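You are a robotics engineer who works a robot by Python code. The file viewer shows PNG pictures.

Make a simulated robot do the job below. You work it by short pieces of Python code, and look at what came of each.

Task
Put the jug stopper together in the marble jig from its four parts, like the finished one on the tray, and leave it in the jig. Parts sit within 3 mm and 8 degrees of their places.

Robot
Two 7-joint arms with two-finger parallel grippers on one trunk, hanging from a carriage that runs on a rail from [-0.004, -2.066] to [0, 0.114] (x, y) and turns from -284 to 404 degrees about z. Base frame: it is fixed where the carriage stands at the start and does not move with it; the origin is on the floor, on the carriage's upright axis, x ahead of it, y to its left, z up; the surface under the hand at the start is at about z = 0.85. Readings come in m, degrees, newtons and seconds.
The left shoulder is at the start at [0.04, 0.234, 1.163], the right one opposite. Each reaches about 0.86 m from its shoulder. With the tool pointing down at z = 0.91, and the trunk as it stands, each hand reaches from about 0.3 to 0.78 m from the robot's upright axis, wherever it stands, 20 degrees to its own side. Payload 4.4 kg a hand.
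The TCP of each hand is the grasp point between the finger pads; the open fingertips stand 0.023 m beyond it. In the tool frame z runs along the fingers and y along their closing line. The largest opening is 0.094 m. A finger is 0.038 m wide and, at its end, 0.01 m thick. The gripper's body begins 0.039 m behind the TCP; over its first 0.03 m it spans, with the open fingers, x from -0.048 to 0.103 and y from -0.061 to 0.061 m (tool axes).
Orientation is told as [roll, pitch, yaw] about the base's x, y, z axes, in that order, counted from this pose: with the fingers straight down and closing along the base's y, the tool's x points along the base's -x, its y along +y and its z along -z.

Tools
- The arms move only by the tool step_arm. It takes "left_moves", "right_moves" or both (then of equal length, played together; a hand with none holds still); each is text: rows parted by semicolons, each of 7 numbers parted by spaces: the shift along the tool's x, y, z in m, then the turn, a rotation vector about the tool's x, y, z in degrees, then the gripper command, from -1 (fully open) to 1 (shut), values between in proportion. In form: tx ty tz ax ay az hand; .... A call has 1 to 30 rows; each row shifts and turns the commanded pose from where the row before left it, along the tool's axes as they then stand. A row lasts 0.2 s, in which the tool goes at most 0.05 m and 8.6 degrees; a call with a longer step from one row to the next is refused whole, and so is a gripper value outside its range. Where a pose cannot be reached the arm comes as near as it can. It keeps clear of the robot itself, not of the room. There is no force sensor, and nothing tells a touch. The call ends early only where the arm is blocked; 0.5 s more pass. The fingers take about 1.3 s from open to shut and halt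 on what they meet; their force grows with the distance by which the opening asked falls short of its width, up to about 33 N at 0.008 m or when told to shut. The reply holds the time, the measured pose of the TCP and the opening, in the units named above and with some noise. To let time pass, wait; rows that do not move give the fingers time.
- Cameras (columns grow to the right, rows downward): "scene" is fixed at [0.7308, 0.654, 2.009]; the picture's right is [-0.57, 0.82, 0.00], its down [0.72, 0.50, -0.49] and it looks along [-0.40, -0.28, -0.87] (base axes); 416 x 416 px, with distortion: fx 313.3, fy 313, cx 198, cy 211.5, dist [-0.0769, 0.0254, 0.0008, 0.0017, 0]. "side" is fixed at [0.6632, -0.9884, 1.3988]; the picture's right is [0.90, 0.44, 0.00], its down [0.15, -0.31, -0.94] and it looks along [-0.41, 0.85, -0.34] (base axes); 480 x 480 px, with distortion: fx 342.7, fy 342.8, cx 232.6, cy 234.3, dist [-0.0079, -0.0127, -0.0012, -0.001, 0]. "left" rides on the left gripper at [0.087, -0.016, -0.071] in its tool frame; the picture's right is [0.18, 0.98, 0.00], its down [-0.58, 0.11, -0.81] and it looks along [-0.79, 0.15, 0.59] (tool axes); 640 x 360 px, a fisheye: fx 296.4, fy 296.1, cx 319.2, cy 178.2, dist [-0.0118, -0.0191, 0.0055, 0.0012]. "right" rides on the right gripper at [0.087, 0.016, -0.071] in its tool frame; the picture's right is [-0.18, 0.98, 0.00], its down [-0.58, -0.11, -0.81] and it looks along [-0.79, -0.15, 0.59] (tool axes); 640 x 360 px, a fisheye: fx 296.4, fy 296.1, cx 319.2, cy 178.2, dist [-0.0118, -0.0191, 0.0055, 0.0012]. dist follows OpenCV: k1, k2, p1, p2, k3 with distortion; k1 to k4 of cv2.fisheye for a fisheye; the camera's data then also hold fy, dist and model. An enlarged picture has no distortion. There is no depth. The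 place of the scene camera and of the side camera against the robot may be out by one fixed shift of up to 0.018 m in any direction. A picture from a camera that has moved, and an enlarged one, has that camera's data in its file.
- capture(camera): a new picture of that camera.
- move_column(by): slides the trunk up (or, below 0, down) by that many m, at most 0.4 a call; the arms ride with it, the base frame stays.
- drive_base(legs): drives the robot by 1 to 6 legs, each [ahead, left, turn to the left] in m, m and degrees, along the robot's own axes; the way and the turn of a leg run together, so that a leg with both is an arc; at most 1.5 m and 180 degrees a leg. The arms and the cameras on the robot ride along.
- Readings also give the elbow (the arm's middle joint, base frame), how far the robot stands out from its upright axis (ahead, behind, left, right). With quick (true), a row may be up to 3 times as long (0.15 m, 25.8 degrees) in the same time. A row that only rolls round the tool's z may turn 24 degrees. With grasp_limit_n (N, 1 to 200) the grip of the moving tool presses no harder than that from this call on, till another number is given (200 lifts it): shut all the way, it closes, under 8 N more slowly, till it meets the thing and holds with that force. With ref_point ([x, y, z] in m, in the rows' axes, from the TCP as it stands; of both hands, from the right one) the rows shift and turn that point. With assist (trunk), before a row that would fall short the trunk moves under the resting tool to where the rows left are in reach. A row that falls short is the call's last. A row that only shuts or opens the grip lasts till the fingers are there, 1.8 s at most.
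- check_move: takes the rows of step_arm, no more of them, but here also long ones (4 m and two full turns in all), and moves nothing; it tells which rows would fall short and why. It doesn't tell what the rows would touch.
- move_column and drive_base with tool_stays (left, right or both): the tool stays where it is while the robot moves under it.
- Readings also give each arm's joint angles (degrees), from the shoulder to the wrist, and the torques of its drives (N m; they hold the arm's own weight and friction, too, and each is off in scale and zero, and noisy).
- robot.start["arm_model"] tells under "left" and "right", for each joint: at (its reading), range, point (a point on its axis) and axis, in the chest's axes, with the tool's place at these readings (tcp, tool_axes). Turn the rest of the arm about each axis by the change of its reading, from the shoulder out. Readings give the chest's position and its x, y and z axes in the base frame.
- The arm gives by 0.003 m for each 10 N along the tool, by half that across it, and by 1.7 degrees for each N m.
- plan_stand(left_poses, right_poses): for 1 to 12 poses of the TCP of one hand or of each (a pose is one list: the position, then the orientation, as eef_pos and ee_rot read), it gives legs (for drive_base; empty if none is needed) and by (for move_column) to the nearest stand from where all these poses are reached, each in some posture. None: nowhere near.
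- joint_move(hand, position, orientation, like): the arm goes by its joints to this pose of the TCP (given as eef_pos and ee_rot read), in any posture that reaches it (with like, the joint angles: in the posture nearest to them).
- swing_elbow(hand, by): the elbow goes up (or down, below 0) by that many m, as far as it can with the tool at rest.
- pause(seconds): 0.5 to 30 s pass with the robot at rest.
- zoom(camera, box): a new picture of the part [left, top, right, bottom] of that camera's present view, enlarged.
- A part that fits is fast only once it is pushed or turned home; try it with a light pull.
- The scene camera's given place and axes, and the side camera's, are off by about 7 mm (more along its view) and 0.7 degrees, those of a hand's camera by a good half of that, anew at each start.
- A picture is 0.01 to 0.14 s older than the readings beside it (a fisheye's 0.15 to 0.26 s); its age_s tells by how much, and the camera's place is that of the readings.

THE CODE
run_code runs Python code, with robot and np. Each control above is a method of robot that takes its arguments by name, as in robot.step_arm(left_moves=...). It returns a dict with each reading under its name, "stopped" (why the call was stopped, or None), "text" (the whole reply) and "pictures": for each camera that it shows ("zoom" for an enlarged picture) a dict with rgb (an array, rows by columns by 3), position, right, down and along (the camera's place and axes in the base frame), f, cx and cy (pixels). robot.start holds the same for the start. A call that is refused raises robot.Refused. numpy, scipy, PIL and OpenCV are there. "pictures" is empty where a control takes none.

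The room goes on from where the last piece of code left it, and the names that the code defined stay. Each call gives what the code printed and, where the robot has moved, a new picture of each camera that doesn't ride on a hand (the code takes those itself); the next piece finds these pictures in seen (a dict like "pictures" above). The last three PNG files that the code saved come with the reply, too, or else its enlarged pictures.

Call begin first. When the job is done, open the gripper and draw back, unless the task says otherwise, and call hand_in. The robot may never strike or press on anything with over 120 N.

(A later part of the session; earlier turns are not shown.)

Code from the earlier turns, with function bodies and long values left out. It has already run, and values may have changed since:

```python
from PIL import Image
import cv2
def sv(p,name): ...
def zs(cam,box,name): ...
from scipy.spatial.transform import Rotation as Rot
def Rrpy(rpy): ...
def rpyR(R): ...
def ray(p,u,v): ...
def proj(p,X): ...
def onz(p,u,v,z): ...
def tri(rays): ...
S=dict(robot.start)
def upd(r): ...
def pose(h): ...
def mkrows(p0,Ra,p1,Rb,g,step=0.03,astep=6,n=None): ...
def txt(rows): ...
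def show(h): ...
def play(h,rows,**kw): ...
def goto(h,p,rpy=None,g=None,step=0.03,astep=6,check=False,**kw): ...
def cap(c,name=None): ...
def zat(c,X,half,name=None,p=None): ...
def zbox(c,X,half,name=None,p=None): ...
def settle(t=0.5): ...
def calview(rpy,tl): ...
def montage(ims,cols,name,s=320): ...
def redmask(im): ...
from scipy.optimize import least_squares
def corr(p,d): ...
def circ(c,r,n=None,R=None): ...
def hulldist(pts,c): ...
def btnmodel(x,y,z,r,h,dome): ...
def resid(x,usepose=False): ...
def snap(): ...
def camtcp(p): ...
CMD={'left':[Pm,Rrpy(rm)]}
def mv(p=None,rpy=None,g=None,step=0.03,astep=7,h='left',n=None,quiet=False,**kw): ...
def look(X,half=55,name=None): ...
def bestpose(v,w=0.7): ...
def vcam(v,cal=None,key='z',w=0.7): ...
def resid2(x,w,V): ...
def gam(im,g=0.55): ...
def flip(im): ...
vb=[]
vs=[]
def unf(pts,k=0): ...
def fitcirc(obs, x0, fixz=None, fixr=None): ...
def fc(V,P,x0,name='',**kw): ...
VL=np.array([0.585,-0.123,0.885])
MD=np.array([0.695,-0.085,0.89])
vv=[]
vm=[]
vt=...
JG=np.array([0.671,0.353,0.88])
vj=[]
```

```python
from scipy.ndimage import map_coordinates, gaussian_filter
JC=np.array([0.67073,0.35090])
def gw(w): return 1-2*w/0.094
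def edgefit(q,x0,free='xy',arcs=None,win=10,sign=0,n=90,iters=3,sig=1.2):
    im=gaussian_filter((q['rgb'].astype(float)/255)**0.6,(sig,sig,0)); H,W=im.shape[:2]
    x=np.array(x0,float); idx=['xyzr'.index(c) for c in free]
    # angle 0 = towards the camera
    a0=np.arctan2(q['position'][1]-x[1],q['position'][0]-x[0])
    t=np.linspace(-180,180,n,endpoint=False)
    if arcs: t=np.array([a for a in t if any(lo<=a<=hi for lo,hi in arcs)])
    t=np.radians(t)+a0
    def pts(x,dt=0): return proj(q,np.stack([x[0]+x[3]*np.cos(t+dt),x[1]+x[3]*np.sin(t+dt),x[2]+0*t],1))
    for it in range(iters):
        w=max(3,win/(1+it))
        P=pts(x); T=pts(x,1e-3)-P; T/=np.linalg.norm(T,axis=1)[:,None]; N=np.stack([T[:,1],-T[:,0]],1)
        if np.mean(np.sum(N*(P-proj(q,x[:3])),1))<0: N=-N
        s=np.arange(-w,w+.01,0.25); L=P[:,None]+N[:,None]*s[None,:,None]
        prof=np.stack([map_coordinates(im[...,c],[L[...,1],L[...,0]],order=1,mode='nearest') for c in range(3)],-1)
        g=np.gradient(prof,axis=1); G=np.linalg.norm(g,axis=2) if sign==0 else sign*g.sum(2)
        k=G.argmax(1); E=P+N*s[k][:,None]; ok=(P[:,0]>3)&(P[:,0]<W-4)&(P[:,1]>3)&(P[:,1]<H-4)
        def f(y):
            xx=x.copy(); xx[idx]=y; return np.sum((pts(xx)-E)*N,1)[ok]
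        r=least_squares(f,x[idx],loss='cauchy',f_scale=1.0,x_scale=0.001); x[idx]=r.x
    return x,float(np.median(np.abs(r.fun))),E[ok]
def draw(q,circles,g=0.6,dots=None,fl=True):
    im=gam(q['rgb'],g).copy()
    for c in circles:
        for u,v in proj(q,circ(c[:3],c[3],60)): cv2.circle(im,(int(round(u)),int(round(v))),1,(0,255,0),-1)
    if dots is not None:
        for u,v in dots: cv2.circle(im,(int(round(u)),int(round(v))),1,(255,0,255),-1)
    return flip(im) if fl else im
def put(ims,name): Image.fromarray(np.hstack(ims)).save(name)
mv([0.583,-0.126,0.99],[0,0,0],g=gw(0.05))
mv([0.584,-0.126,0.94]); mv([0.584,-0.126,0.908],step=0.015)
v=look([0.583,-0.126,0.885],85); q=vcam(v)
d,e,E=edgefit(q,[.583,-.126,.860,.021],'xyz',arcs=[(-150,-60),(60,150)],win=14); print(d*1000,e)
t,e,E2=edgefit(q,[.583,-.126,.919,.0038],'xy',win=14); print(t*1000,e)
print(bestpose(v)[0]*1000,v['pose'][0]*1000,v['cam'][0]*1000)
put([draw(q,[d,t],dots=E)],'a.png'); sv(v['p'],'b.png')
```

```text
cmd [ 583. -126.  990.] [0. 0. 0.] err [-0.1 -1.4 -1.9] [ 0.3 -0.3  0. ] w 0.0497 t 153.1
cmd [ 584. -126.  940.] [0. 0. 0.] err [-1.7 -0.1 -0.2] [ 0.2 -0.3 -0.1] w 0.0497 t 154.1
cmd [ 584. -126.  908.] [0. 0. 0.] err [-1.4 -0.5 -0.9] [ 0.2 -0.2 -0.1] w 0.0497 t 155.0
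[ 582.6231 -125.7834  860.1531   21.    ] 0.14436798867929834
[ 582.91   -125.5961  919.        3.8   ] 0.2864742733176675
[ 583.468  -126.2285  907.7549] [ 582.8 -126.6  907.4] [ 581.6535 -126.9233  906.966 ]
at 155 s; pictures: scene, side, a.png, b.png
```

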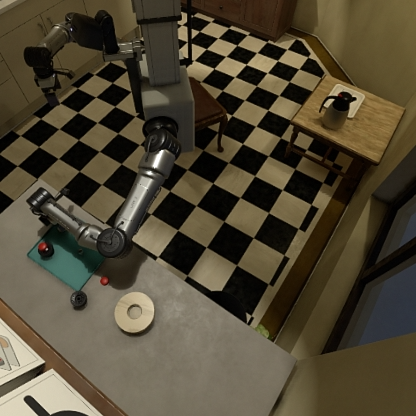

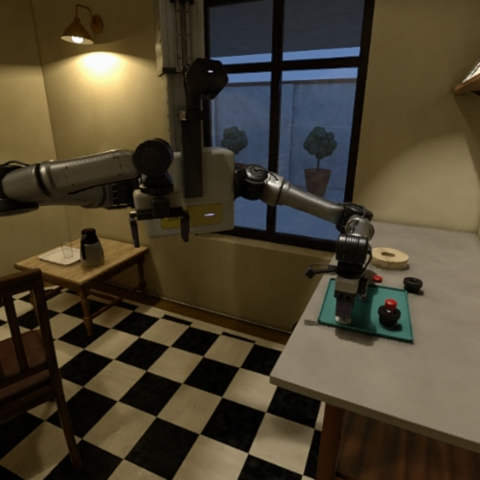

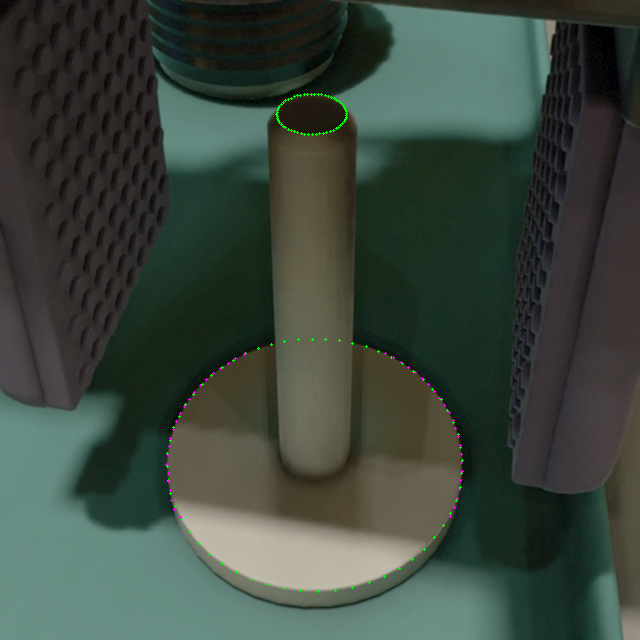

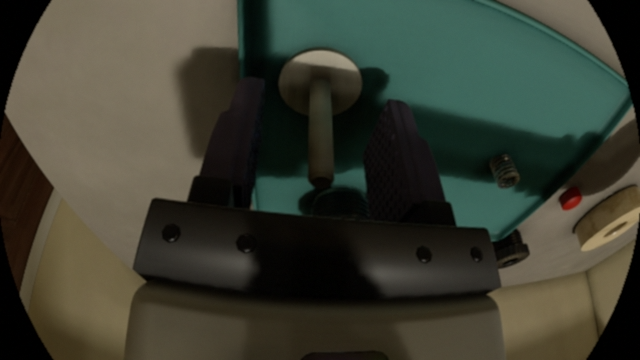

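```python
mv([0.5833,-0.1256,0.908])
mv(g=gw(0.02),grasp_limit_n=15)
mv(g=1,grasp_limit_n=15)
v=look([0.583,-0.126,0.885],85); q=vcam(v)
d,e,E=edgefit(q,[.583,-.126,.860,.021],'xyz',arcs=[(-110,-50),(50,110)],win=14); print((d[:3]-bestpose(v)[0])*1000,e)
im1=draw(q,[d],dots=E)
mv([0.5833,-0.1256,0.93],step=0.01); mv([0.5833,-0.1256,1.0])
v=look([0.583,-0.126,0.977],85); q=vcam(v)
d,e,E=edgefit(q,[.583,-.126,.952,.021],'xyz',arcs=[(-110,-50),(50,110)],win=14); print((d[:3]-bestpose(v)[0])*1000,e)
put([im1,draw(q,[d],dots=E)],'a.png')
```

```text
cmd [ 583.3 -125.6  908. ] [0. 0. 0.] err [-1.7  0.3 -1.2] [ 0.2 -0.3 -0.1] w 0.0497 t 156.1
cmd [ 583.3 -125.6  908. ] [0. 0. 0.] err [-1.5  0.4 -1.4] [ 0.2 -0.3 -0.1] w 0.0212 t 157.8
cmd [ 583.3 -125.6  908. ] [0. 0. 0.] err [-1.5  0.4 -1.4] [ 0.2 -0.3 -0.1] w 0.0092 t 159.0
[  0.282    0.1619 -47.8346] 0.32786454210013416
cmd [ 583.3 -125.6  930. ] [0. 0. 0.] err [-1.1 -0.9 -0.4] [ 0.2 -0.3 -0.1] w 0.0092 t 160.5
cmd [ 583.3 -125.6 1000. ] [0. 0. 0.] err [-1.1 -1.6 -0.1] [ 0.1 -0.2 -0.2] w 0.0092 t 161.5
[ -0.7488   0.0011 -48.2467] 1.0271843400966265
at 162 s; pictures: scene, side, a.png
```

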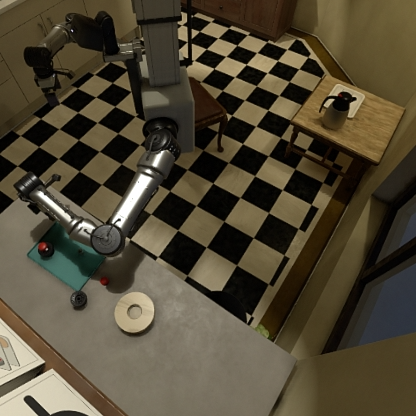

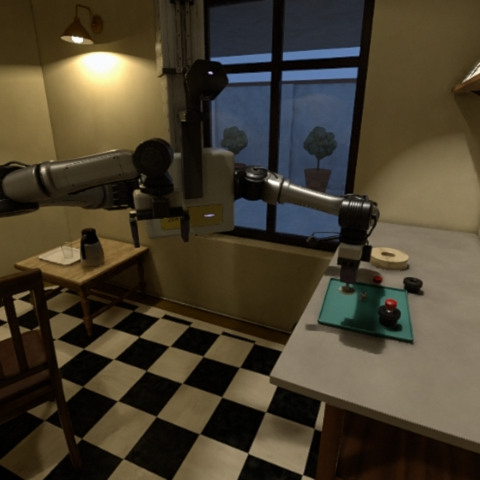

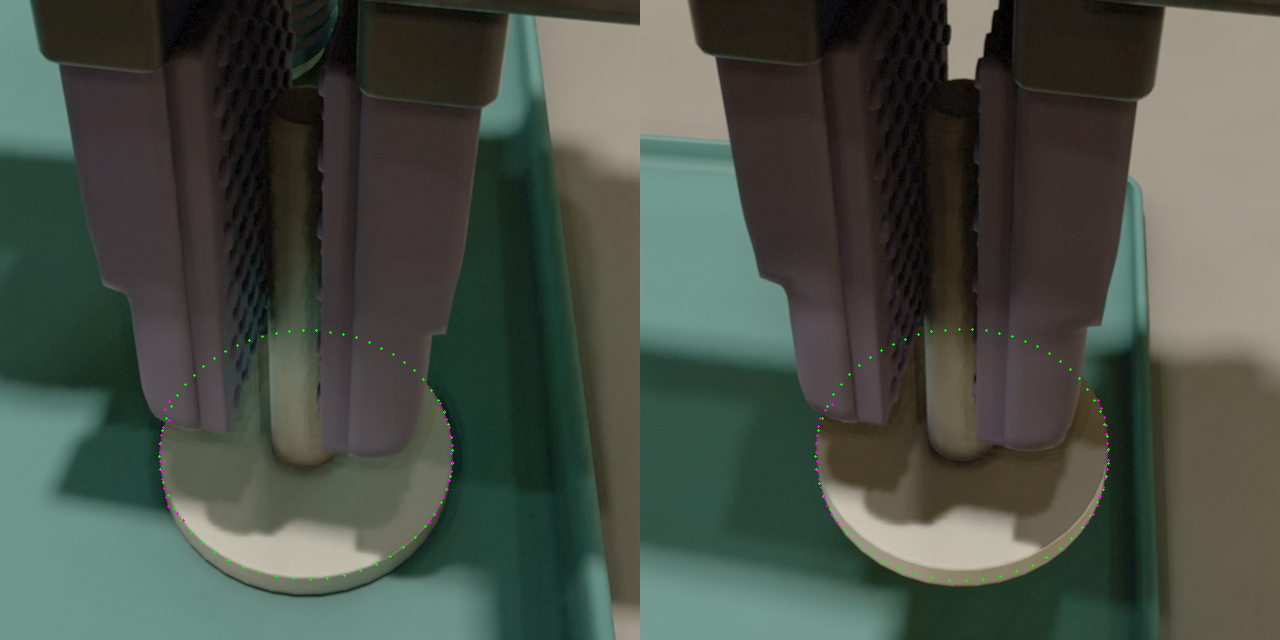

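```python
mv([JC[0],JC[1],1.0],step=0.025)
mv([JC[0],JC[1],0.946],step=0.015)
v=look([JC[0],JC[1],0.895],90); q=vcam(v); P=bestpose(v)[0]
d,e,E=edgefit(q,[P[0],P[1],P[2]-.0478,.021],'xy',arcs=[(-100,100)],win=5); print((d[:3]-P)*1000,e,d*1000)
j,e,E2=edgefit(q,[JC[0],JC[1],.8882,.0271],'xy',arcs=[(-95,95)],win=6); print(j*1000,e)
put([draw(q,[],0.7),draw(q,[d,j],0.7,dots=np.vstack([E,E2]))],'a.png')
zs('side',[372,232,406,266],'b.png');
```

```text
cmd [ 670.7  350.9 1000. ] [0. 0. 0.] err [-0.2 -1.2 -0.2] [ 0.1 -0.1 -0.2] w 0.0092 t 166.5
cmd [670.7 350.9 946. ] [0. 0. 0.] err [ 0.9 -1.4 -0.4] [ 0.2 -0.2 -0.2] w 0.0092 t 167.7
[  0.3403   0.1651 -47.8   ] 0.5103250444302808 [671.1945 350.6842 898.1859  21.    ]
[670.3707 351.5766 888.2     27.1   ] 0.25457287780306315
at 168 s; pictures: scene, side, a.png, b.png
```

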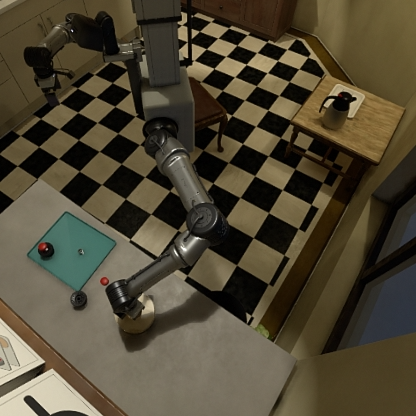

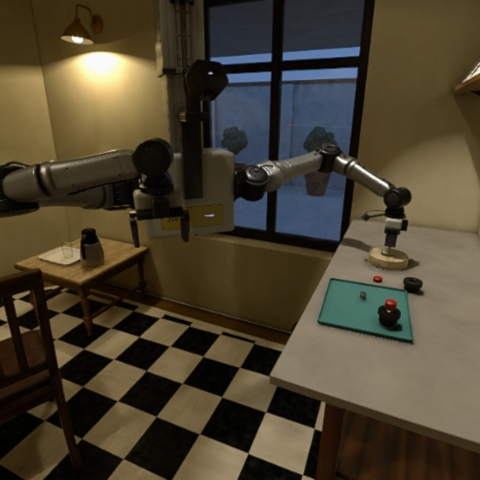

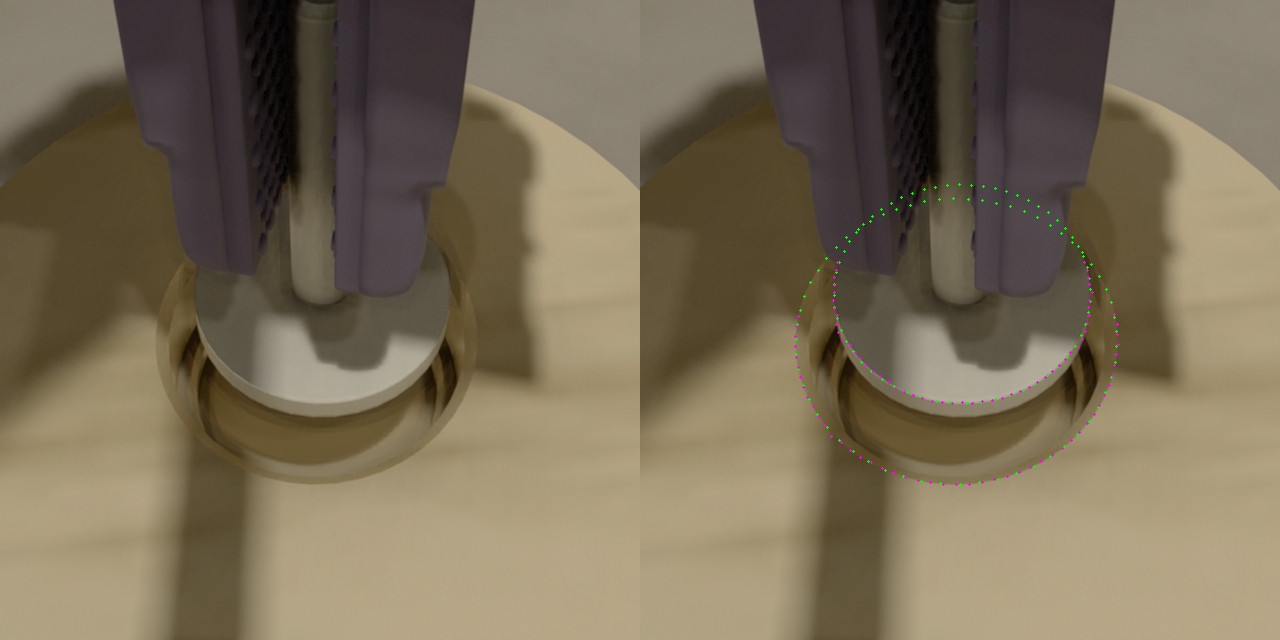

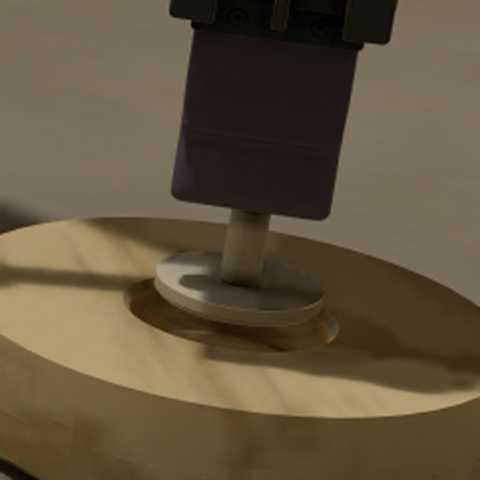

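```python
def rel(dx=0,dy=0,dz=0,**kw): return mv(CMD['left'][0]+np.array([dx,dy,dz])/1000,**kw)
def chkvalve():
    v=look([JC[0],JC[1],0.888],80); q=vcam(v); P=bestpose(v)[0]
    d,e,E=edgefit(q,[P[0]+.0003,P[1]+.00016,P[2]-.0478,.021],'xy',arcs=[(-100,100)],win=5); print('disc-tcp',(d[:3]-P)*1000,e,d*1000)
    j,e,E2=edgefit(q,[JC[0],JC[1],.8882,.0271],'xy',arcs=[(-85,85)],win=6); print('jig',j*1000,e,'disc-jig',(d-j)[:3]*1000)
    return draw(q,[d,j],0.7,dots=np.vstack([E,E2]))
rel(-0.6,0.8,0); rel(0,0,-10,step=0.005)
i1=chkvalve()
put([i1],'a.png')
zs('side',[372,232,406,266],'b.png');
```

```text
cmd [670.1 351.7 946. ] [0. 0. 0.] err [ 0.1 -1.5  0.4] [ 0.2 -0.2 -0.2] w 0.0092 t 168.6
cmd [670.1 351.7 936. ] [0. 0. 0.] err [ 0.2 -1.5  0. ] [ 0.2 -0.2 -0.2] w 0.0092 t 169.6
disc-tcp [  0.3988   0.2146 -47.8   ] 0.7041645547443446 [670.5372 351.5951 888.2063  21.    ]
jig [670.2537 351.6337 888.2     27.1   ] 0.24807690854369163 disc-jig [ 0.2835 -0.0386  0.0063]
at 170 s; pictures: scene, side, a.png, b.png
```

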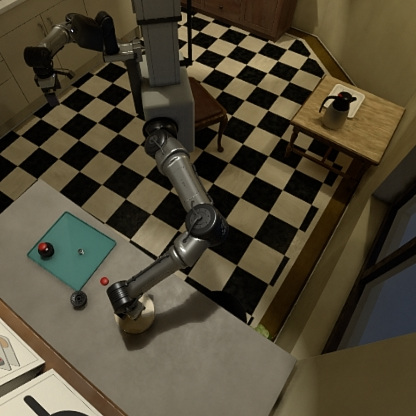

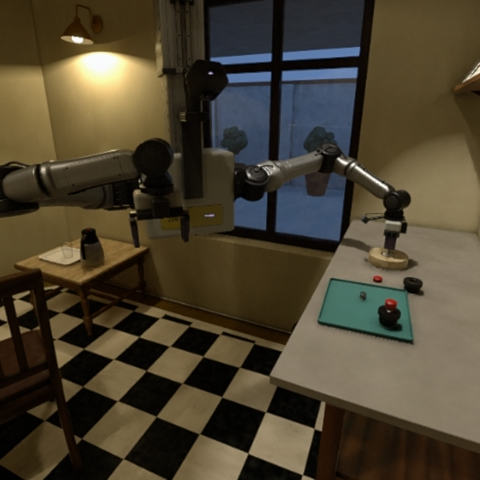

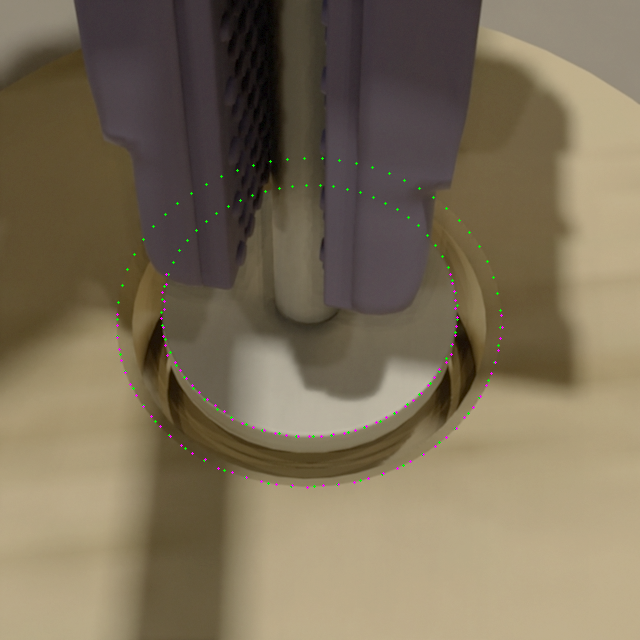

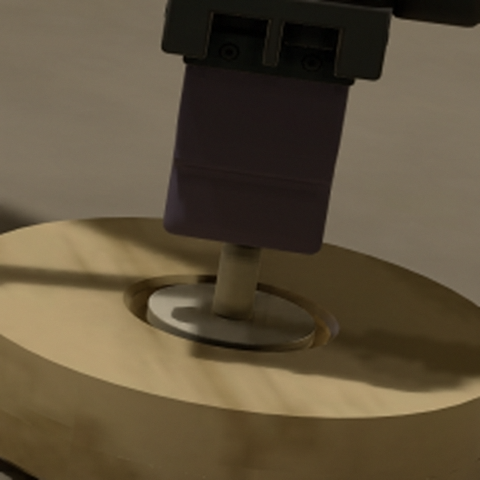

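```python
rel(-0.1,0,-11,step=0.004)
def jigrel():
    v=look([JC[0],JC[1],0.885],80); q=vcam(v,w=1.0)
    j,e,E2=edgefit(q,[JC[0],JC[1],.8882,.0271],'xy',arcs=[(-85,85)],win=10); print('jig',j*1000,e,S['left_joint torques'])
    return v,q,j
jigrel()
rel(0,0,-4,step=0.002); jigrel()
rel(0,0,-1.7,step=0.002); v,q,j=jigrel()
put([draw(q,[j],0.7)],'a.png')
zs('side',[372,232,406,266],'b.png');
```

```text
cmd [670.  351.7 925. ] [0. 0. 0.] err [ 1.  -1.5 -1. ] [ 0.2 -0.2 -0.2] w 0.0092 t 171.0
jig [670.8984 351.7731 888.2     27.1   ] 1.8422460234769713 [2.17, 12.39, 7.1, -2.4, -0.01, -0.07, 0.21]
cmd [670.  351.7 921. ] [0. 0. 0.] err [-0.1 -1.6 -0.7] [ 0.2 -0.2 -0.2] w 0.0092 t 172.5
jig [670.9166 351.7151 888.2     27.1   ] 1.9882526222244339 [2.21, 12.28, 6.97, -2.68, -0.06, -0.04, 0.25]
cmd [670.  351.7 919.3] [0. 0. 0.] err [-0.  -1.5  0.9] [ 0.1 -0.2 -0.2] w 0.0092 t 173.3
jig [669.9215 351.5135 888.2     27.1   ] 1.6758926598475512 [1.17, 10.93, 5.72, -2.61, -0.23, 0.11, 0.21]
at 174 s; pictures: scene, side, a.png, b.png
```

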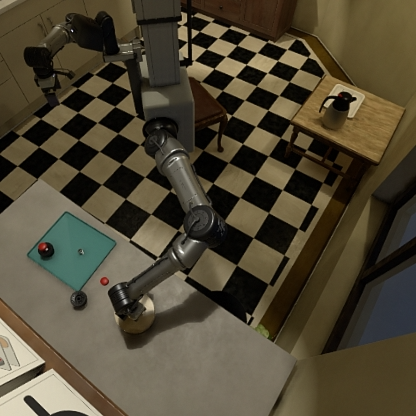

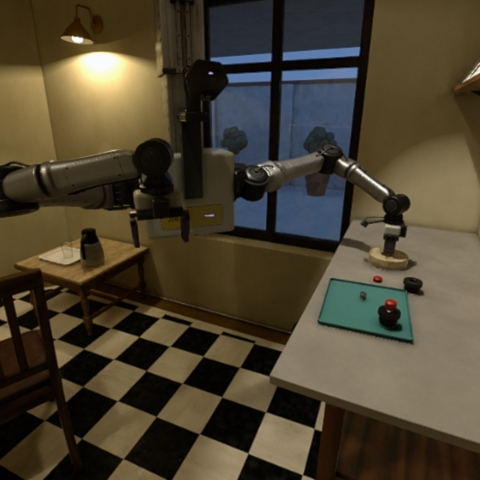

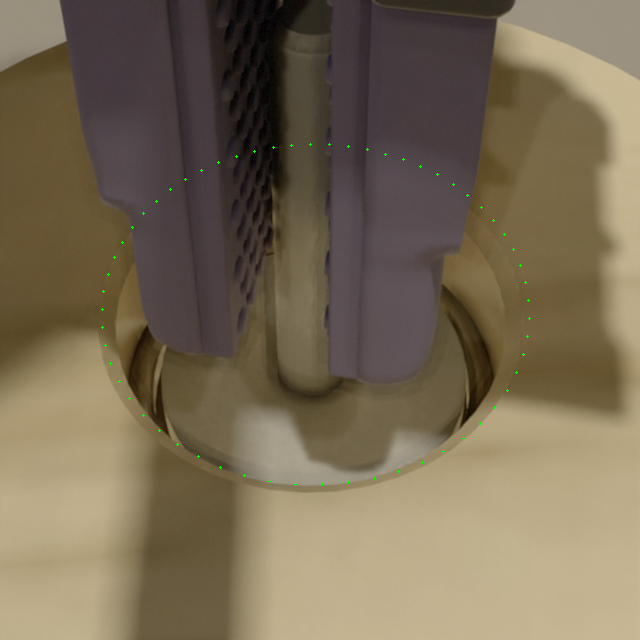

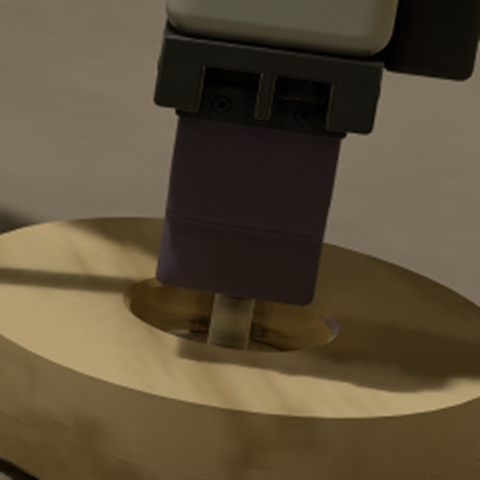

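```python
rel(0,0,0.5)
mv(g=gw(0.02)); mv(g=gw(0.05))
mv([JC[0],JC[1],0.975],step=0.015)
mv(g=-1)
def chk(yaw,z=0.975,X=None,half=70):
    mv([JC[0],JC[1],z],[0,0,yaw]); return look(X if X is not None else [JC[0],JC[1],0.905],half)
va=[chk(0),chk(-90)]
ims=[]
for v in va:
    q=vcam(v)
    t,e,E=edgefit(q,[JC[0],JC[1],.9312,.0038],'xy',win=14); print('top',t*1000,e)
    j,e,E2=edgefit(q,[JC[0],JC[1],.8882,.0271],'xy',arcs=[(-130,130)],win=6); print('jig',j*1000,e)
    ims.append(draw(q,[t,j],0.7))
put(ims,'a.png')
```

```text
cmd [670.  351.7 919.8] [0. 0. 0.] err [ 0.1 -1.5  0.4] [ 0.1 -0.1 -0.2] w 0.0092 t 174.2
cmd [670.  351.7 919.8] [0. 0. 0.] err [-0.2 -1.4  0.8] [ 0.1 -0.2 -0.2] w 0.0202 t 175.1
cmd [670.  351.7 919.8] [0. 0. 0.] err [-0.3 -1.5  0.7] [ 0.1 -0.2 -0.2] w 0.0502 t 176.1
cmd [670.7 350.9 975. ] [0. 0. 0.] err [ 0.1 -2.1  0.5] [ 0.1 -0.2 -0.2] w 0.0502 t 177.3
cmd [670.7 350.9 975. ] [0. 0. 0.] err [ 0.1 -2.2  0.4] [ 0.1 -0.2 -0.1] w 0.0937 t 178.2
cmd [670.7 350.9 975. ] [0. 0. 0.] err [-0.  -2.1  0.4] [ 0.1 -0.2 -0.1] w 0.0937 t 178.5
cmd [670.7 350.9 975. ] [  0.   0. -90.] err [ 0.4 -0.8  0. ] [ 0.1  0.1 -0.3] w 0.0937 t 182.0
top [671.6463 351.2518 931.2      3.8   ] 0.46121571564729646
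jig [670.0951 351.2636 888.2     27.1   ] 0.23903351216565993
top [670.9955 351.8379 931.2      3.8   ] 0.32658343257398664
jig [670.9698 351.5679 888.2     27.1   ] 2.0047861975237353
at 182 s; pictures: scene, side, a.png
```

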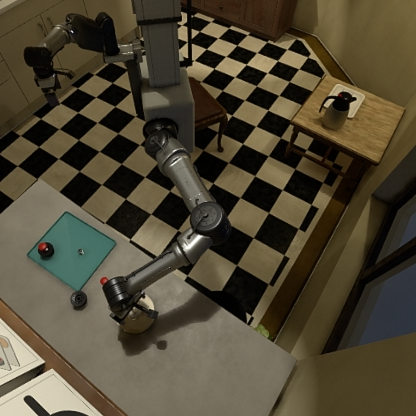

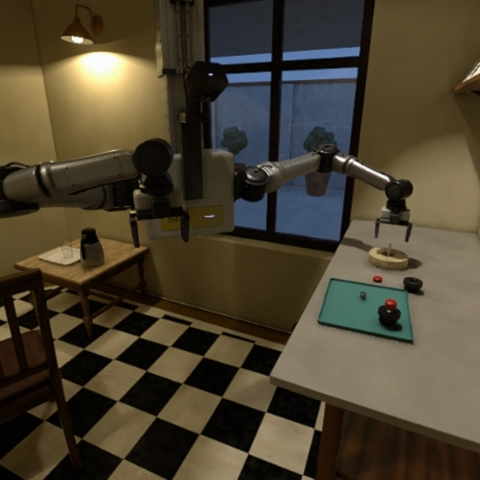

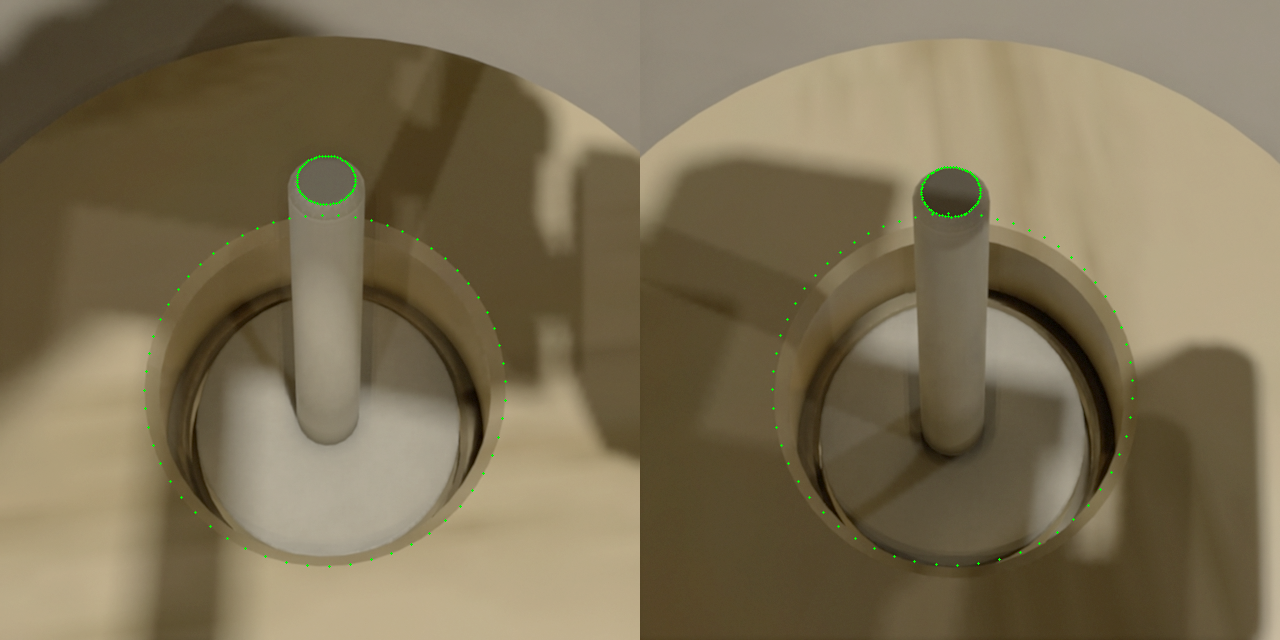

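```python
mv([JC[0],JC[1],1.0],[0,0,0])
mv([0.7546,0.1535,1.0],g=gw(0.08))
mv([0.7546,0.1535,0.93]); mv([0.7546,0.1535,0.8955],step=0.01)
v=look([0.7546,0.1531,0.875],100); q=vcam(v); P=bestpose(v)[0]
b,e,E=edgefit(q,[.7546,.1531,.8863,.02785],'xyz',win=10,arcs=[(-180,-110),(110,180),(-70,70)]); print('top',b*1000,e,(b[:3]-P)*1000)
b2,e,E2=edgefit(q,[.7546,.1531,.8863,.02785],'xy',win=10,arcs=[(-180,-110),(110,180),(-70,70)]); print('top',b2*1000,e,(b2[:3]-P)*1000)
put([draw(q,[],0.5),draw(q,[b],0.5,dots=E)],'a.png'); sv(v['p'],'b.png')
```

```text
cmd [ 670.7  350.9 1000. ] [0. 0. 0.] err [ 0.8 -2.2 -1.1] [ 0.1  0.1 -0.2] w 0.0937 t 185.4
cmd [ 754.6  153.5 1000. ] [0. 0. 0.] err [ 0.6 -2.7  1.1] [ 0.3  0.2 -0.1] w 0.0807 t 187.4
cmd [754.6 153.5 930. ] [0. 0. 0.] err [ 0.7 -2.9 -0.8] [ 0.3  0.2 -0.1] w 0.0807 t 188.5
cmd [754.6 153.5 895.5] [0. 0. 0.] err [ 0.  -2.3 -1.7] [ 0.3  0.2 -0.1] w 0.0807 t 189.7
top [754.8875 154.3897 886.1565  27.85  ] 0.3058151927031723 [ 0.4206  1.4381 -8.9921]
top [754.7594 154.3659 886.3     27.85  ] 0.34240565219653896 [ 0.2925  1.4143 -8.8486]
at 190 s; pictures: scene, side, a.png, b.png
```

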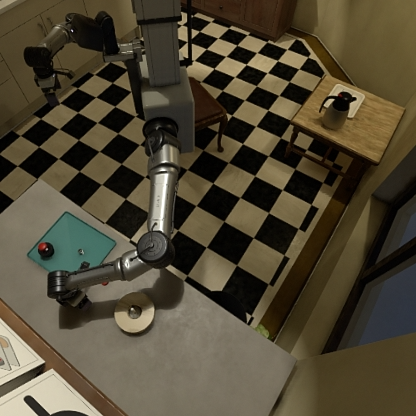

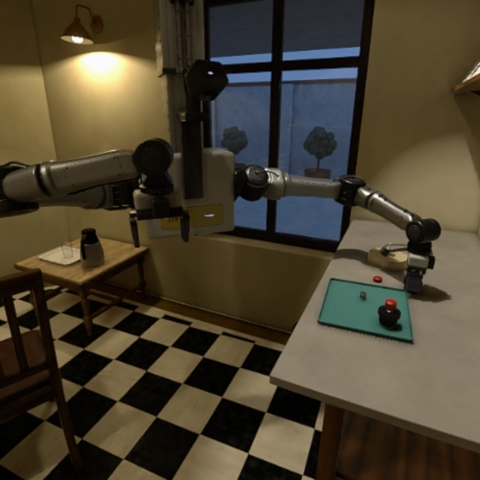

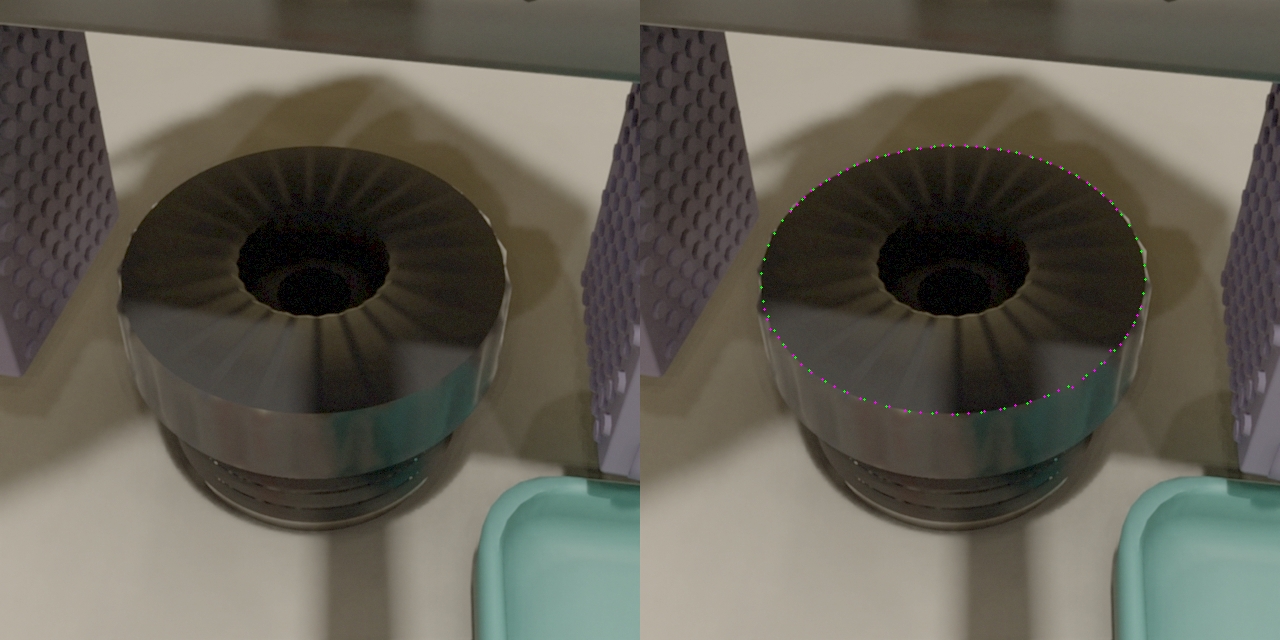

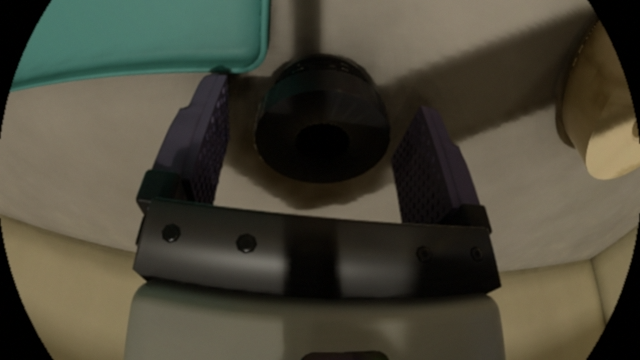

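```python
CMD['left']=[CMD['left'][0]+np.array([0.2,-2.0,-0.4])/1000,Rrpy([0.2,0.05,-0.15])]
rel(0.35,1.4,0,rpy=[0,0,0])
mv(g=gw(0.066),grasp_limit_n=20)
mv(g=1,grasp_limit_n=20)
def bodyrel(v,dz=-0.009,free='xyz'):
    q=vcam(v); P=bestpose(v)[0]
    b,e,E=edgefit(q,[P[0],P[1],P[2]+dz,.02785],free,win=8,arcs=[(-180,-125),(125,180),(-45,45)]); print('body top',b*1000,e,'rel',(b[:3]-P)*1000)
    return b,draw(q,[b],0.5,dots=E)
v=look(CMD['left'][0]+[0,0,-0.02],100); b,i1=bodyrel(v); bodyrel(v,free='xy')
rel(0,0,20,step=0.01); mv([0.7546,0.153,0.99])
v=look(CMD['left'][0]+[0,0,-0.02],100); b,i2=bodyrel(v); bodyrel(v,free='xy')
put([i1,i2],'a.png')
```

```text
cmd [755.2 152.9 895.1] [0. 0. 0.] err [-0.3  0.3 -0.2] [-0.1 -0.1 -0.1] w 0.0807 t 190.8
cmd [755.2 152.9 895.1] [0. 0. 0.] err [-0.3  0.2 -0.2] [-0.1 -0.1 -0.1] w 0.0681 t 191.8
cmd [755.2 152.9 895.1] [0. 0. 0.] err [-0.3  0.2 -0.2] [-0.1 -0.1 -0.1] w 0.0554 t 192.8
body top [754.8905 152.9856 886.0311  27.85  ] 0.24836275713283473 rel [-0.3412  0.0264 -9.1024]
body top [754.7982 152.9661 886.1335  27.85  ] 0.2537070683433107 rel [-0.4335  0.0069 -9.    ]
cmd [755.2 152.9 915.1] [0. 0. 0.] err [-0.3  0.5 -0.5] [-0.1 -0.1 -0.1] w 0.0554 t 194.4
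cmd [754.6 153.  990. ] [0. 0. 0.] err [-0.2  0.5 -1.1] [-0.1 -0.1 -0.1] w 0.0554 t 195.5
body top [754.2624 153.1548 980.5466  27.85  ] 0.2412192843630801 rel [-0.2674  0.1024 -9.2885]
body top [753.9803 153.1221 980.8351  27.85  ] 0.5450176145705818 rel [-0.5495  0.0697 -9.    ]
at 196 s; pictures: scene, side, a.png
```

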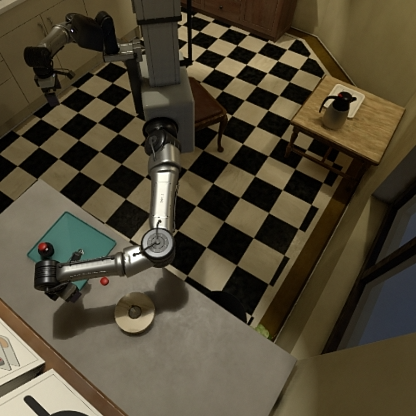

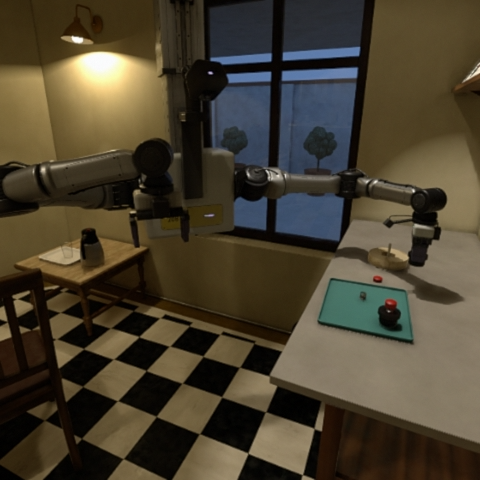

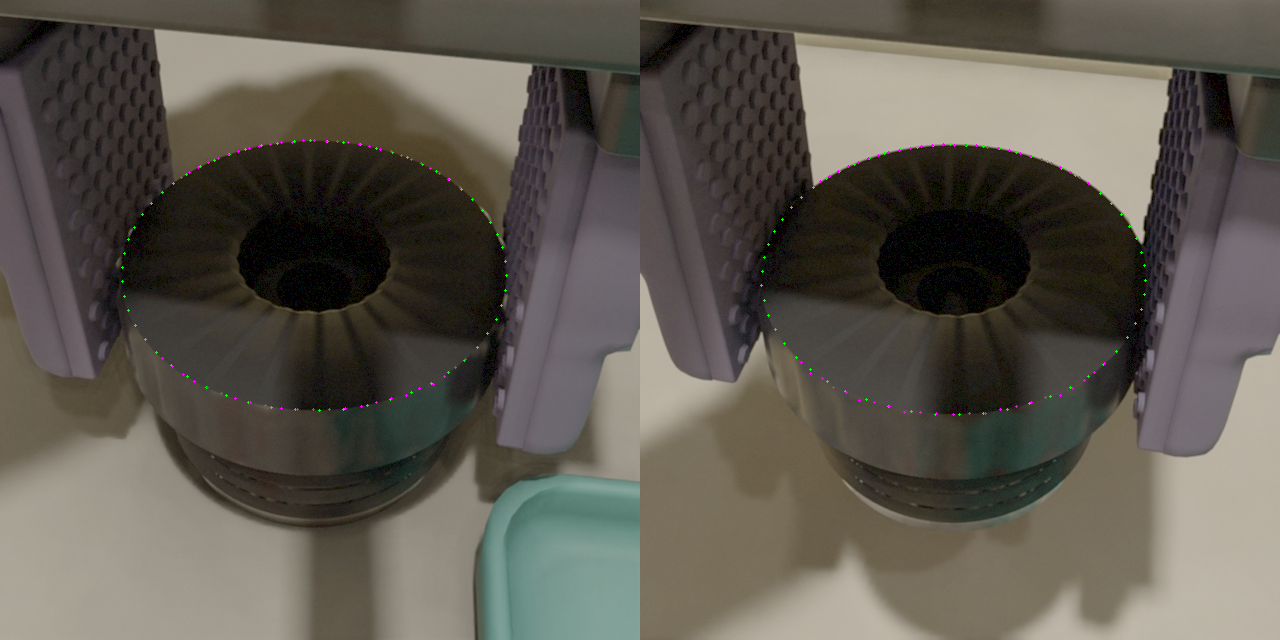

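```python
mv([0.72,0.25,1.0]); mv([JC[0]+0.03,JC[1],0.995],step=0.025)
v=look([JC[0],JC[1],0.91],80); q=vcam(v)
t,e,E=edgefit(q,[JC[0],JC[1],.9325,.0038],'xy',win=14); print('top',t*1000,e)
j,e,E2=edgefit(q,[JC[0],JC[1],.8875,.0271],'xy',arcs=[(-130,130)],win=8); print('jig',j*1000,e)
i1=draw(q,[t,j],0.7)
mv([JC[0]+0.0003,JC[1],0.983],step=0.015)
v=look([JC[0],JC[1],0.925],105); q=vcam(v); P=bestpose(v)[0]
j,e,E2=edgefit(q,[JC[0],JC[1],.8875,.0271],'xy',arcs=[(-75,75)],win=6); print('jig',j*1000,e,'tcp',P*1000)
put([i1,draw(q,[j],0.7)],'a.png')
sz=zs('side',[370,226,408,264],'b.png')
```

```text
cmd [ 720.  250. 1000.] [0. 0. 0.] err [-1.2  1.9 -0.4] [-0.2 -0.1 -0.1] w 0.0554 t 197.2
cmd [700.7 350.9 995. ] [0. 0. 0.] err [-0.2 -0.6  0. ] [-0.2 -0.2 -0.1] w 0.0554 t 198.6
top [672.2365 350.0661 932.5      3.8   ] 2.0609206203936448
jig [671.9065 350.2616 887.5     27.1   ] 0.3177965089021828
cmd [671.  350.9 983. ] [0. 0. 0.] err [-0.   1.4 -1.5] [-0.1 -0.1 -0.1] w 0.0554 t 200.1
jig [670.849  350.0832 887.5     27.1   ] 0.30108668315002735 tcp [670.9028 351.2276 982.9788]
at 201 s; pictures: scene, side, a.png, b.png
```

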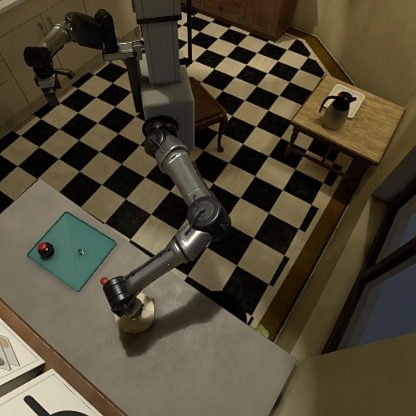

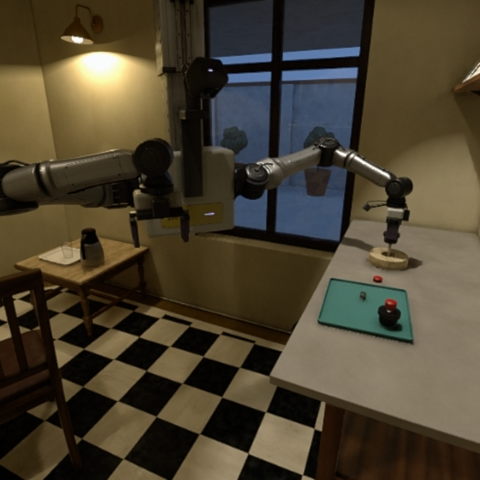

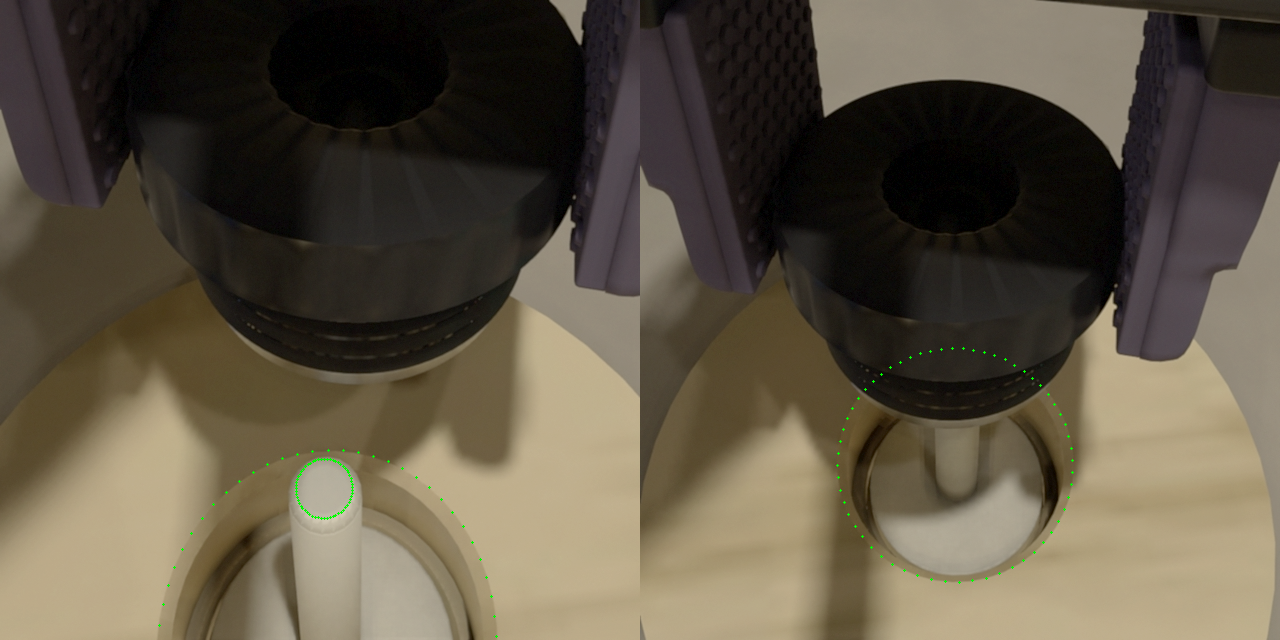

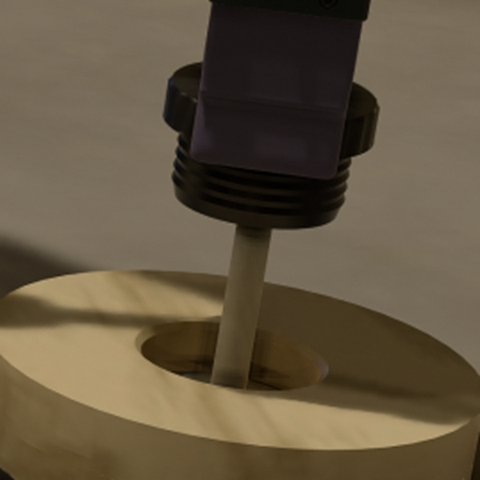

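```python
AM=robot.start['arm_model']['left']
def fk(q):
    pts=np.array(AM['point'],float); ax=np.array(AM['axis'],float); ax/=np.linalg.norm(ax,axis=1)[:,None]; tcp=np.array(AM['tcp'],float)
    dq=np.radians(np.array(q)-AM['at'])
    for i in range(7):
        R=Rot.from_rotvec(ax[i]*dq[i]).as_matrix(); o=pts[i].copy()
        pts[i+1:]=(pts[i+1:]-o)@R.T+o; ax[i+1:]=ax[i+1:]@R.T; tcp=R@(tcp-o)+o
    C=np.array(S['chest axes']); 
    if abs((C@tcp+S['chest position']-np.array(S['left_eef_pos']))[:2]).max()<0.05: pass
    else: C=C.T
    J=np.array([np.cross(ax[i],tcp-pts[i]) for i in range(7)])@C.T
    return C@tcp+S['chest position'],J
def tq(n=3):
    T=[]
    for i in range(n): settle(); T.append(S['left_joint torques'])
    return np.mean(T,0)
def force(T,T0):
    _,J=fk(S['left_joint angles']); w=np.array([1,1,1,1,3,3,0.1])
    return np.linalg.lstsq(J*w[:,None],-(T-T0)*w,rcond=None)[0]
rel(0,-1.3,0); rel(0,0,-2,step=0.002)
T0=tq(); print(fk(S['left_joint angles'])[0],T0)
for i in range(6):
    rel(0,0,-2,step=0.001,quiet=True); F=force(tq(2),T0); print(np.round(CMD['left'][0]*1000,1),np.round(F,1),S['left_eef_pos'],S['left_ee_rot'])
    if F[2]>5: break
v=look([JC[0],JC[1],0.925],105); q=vcam(v); P=bestpose(v)[0]
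j,e,E2=edgefit(q,[JC[0],JC[1],.8875,.0271],'xy',arcs=[(-75,75)],win=6); print('jig',j*1000,e,'tcp',P*1000)
b,i2=bodyrel(v)
put([draw(q,[j,b],0.6)],'a.png')
sz=zs('side',[370,226,408,264],'b.png')
```

```text
cmd [671.  349.6 983. ] [0. 0. 0.] err [-1.8  0.7 -0.7] [-0.1 -0.1 -0.1] w 0.0554 t 201.0
cmd [671.  349.6 981. ] [0. 0. 0.] err [ 0.1 -0.1 -0.3] [-0.1 -0.1 -0.1] w 0.0554 t 201.7
[0.6711 0.3495 0.9816] [ 1.7367 13.37    7.52   -2.7567 -0.03   -0.05    0.21  ]
[671.  349.6 979. ] [-0.2  0.  -0.1] [0.6715, 0.3493, 0.9776] [-0.1, -0.1, -0.1]
[671.  349.6 977. ] [ 0.   0.1 -0.4] [0.6694, 0.3489, 0.9771] [-0.1, -0.1, -0.1]
[671.  349.6 975. ] [-0.2  0.1  0.4] [0.6705, 0.3488, 0.9736] [-0.1, -0.1, -0.1]
[671.  349.6 973. ] [-0.2 -0.1  0.2] [0.671, 0.3497, 0.9725] [-0.1, -0.1, -0.1]
[671.  349.6 971. ] [-0.   0.1  0.1] [0.6716, 0.3509, 0.9694] [-0.1, -0.1, -0.1]
[671.  349.6 969. ] [-0.1 -0.1  0.1] [0.67, 0.3495, 0.9676] [-0.1, -0.1, -0.1]
jig [670.9971 350.7052 887.5     27.1   ] 0.2820502836660138 tcp [670.6117 349.71   968.6465]
body top [670.4252 349.7697 959.2486  27.85  ] 0.2424982833995894 rel [-0.1866  0.0597 -9.398 ]
at 215 s; pictures: scene, side, a.png, b.png
```

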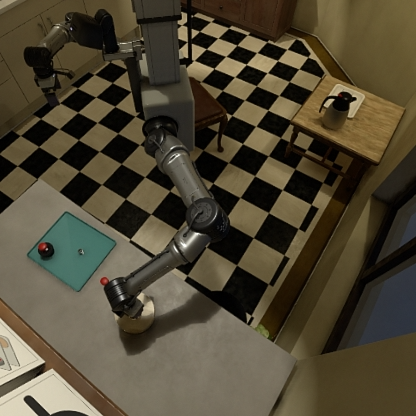

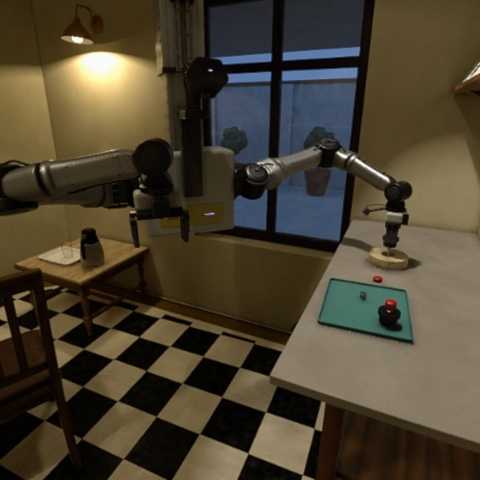

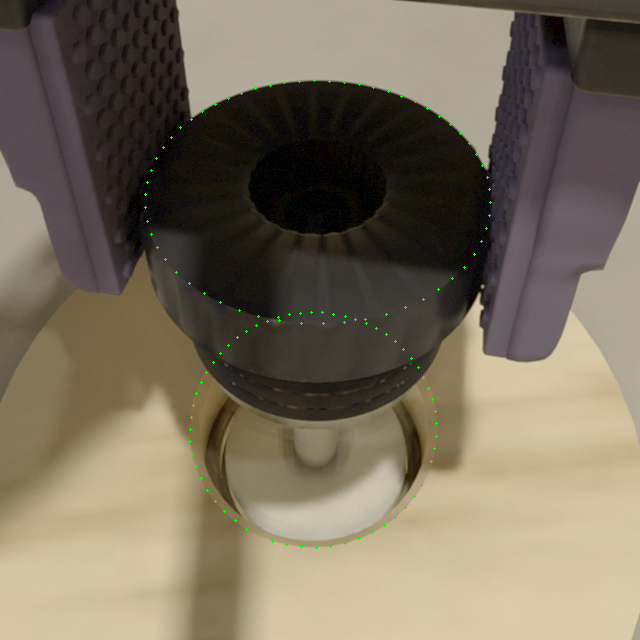

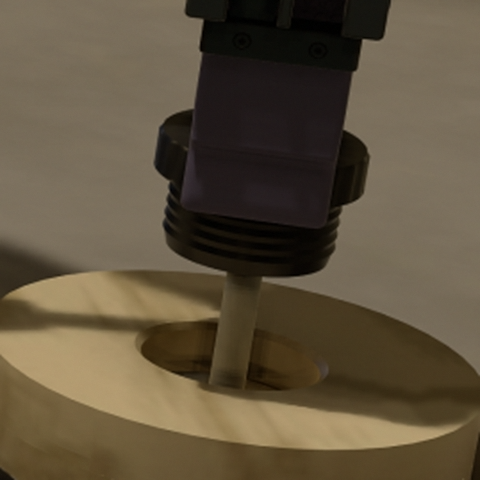

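```python
rel(0.2,0.5,0)
def down(zs_,T0,lim=5,step=0.003):
    for z in zs_:
        p=CMD['left'][0].copy(); p[2]=z/1000
        mv(p,step=step,quiet=True); F=force(tq(2),T0); print(np.round(CMD['left'][0]*1000,1),'F',np.round(F,1),S['left_eef_pos'],S['left_ee_rot'],S['left_width'])
        if np.linalg.norm(F)>lim: return F
down([964,958,952,946,940],T0)
v=look([JC[0],JC[1],0.91],105); q=vcam(v); P=bestpose(v)[0]
j,e,E2=edgefit(q,[JC[0],JC[1],.8875,.0271],'xy',arcs=[(-70,70)],win=6); print('jig',j*1000,e,'tcp',P*1000)
b,i2=bodyrel(v)
put([draw(q,[j,b],0.6)],'a.png')
sz=zs('side',[370,226,408,264],'b.png')
```

```text
cmd [671.2 350.1 969. ] [0. 0. 0.] err [-1.2 -0.6 -1.4] [-0.1 -0.1 -0.1] w 0.0554 t 215.4
[671.2 350.1 964. ] F [ 0.1 -0.3 -0.3] [0.6717, 0.3506, 0.9627] [-0.1, -0.1, -0.1] 0.0554
[671.2 350.1 958. ] F [ 0.2 -0.3 -0.5] [0.6702, 0.3503, 0.9571] [-0.1, -0.1, -0.1] 0.0554
[671.2 350.1 952. ] F [ 0.  -0.2  0.3] [0.6709, 0.3508, 0.951] [-0.1, -0.1, -0.1] 0.0554
[671.2 350.1 946. ] F [ 0.  -0.1 -0.2] [0.6704, 0.3504, 0.9446] [-0.1, -0.1, -0.1] 0.0554
[671.2 350.1 940. ] F [ 0.  -0.2 -0.3] [0.6701, 0.3502, 0.9394] [-0.1, -0.1, -0.1] 0.0554
jig [671.4085 351.002  887.5     27.1   ] 0.5677045200653988 tcp [671.104  350.1745 939.9156]
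body top [670.9202 350.2807 930.5433  27.85  ] 0.2005995376726576 rel [-0.1838  0.1062 -9.3723]
at 225 s; pictures: scene, side, a.png, b.png
```

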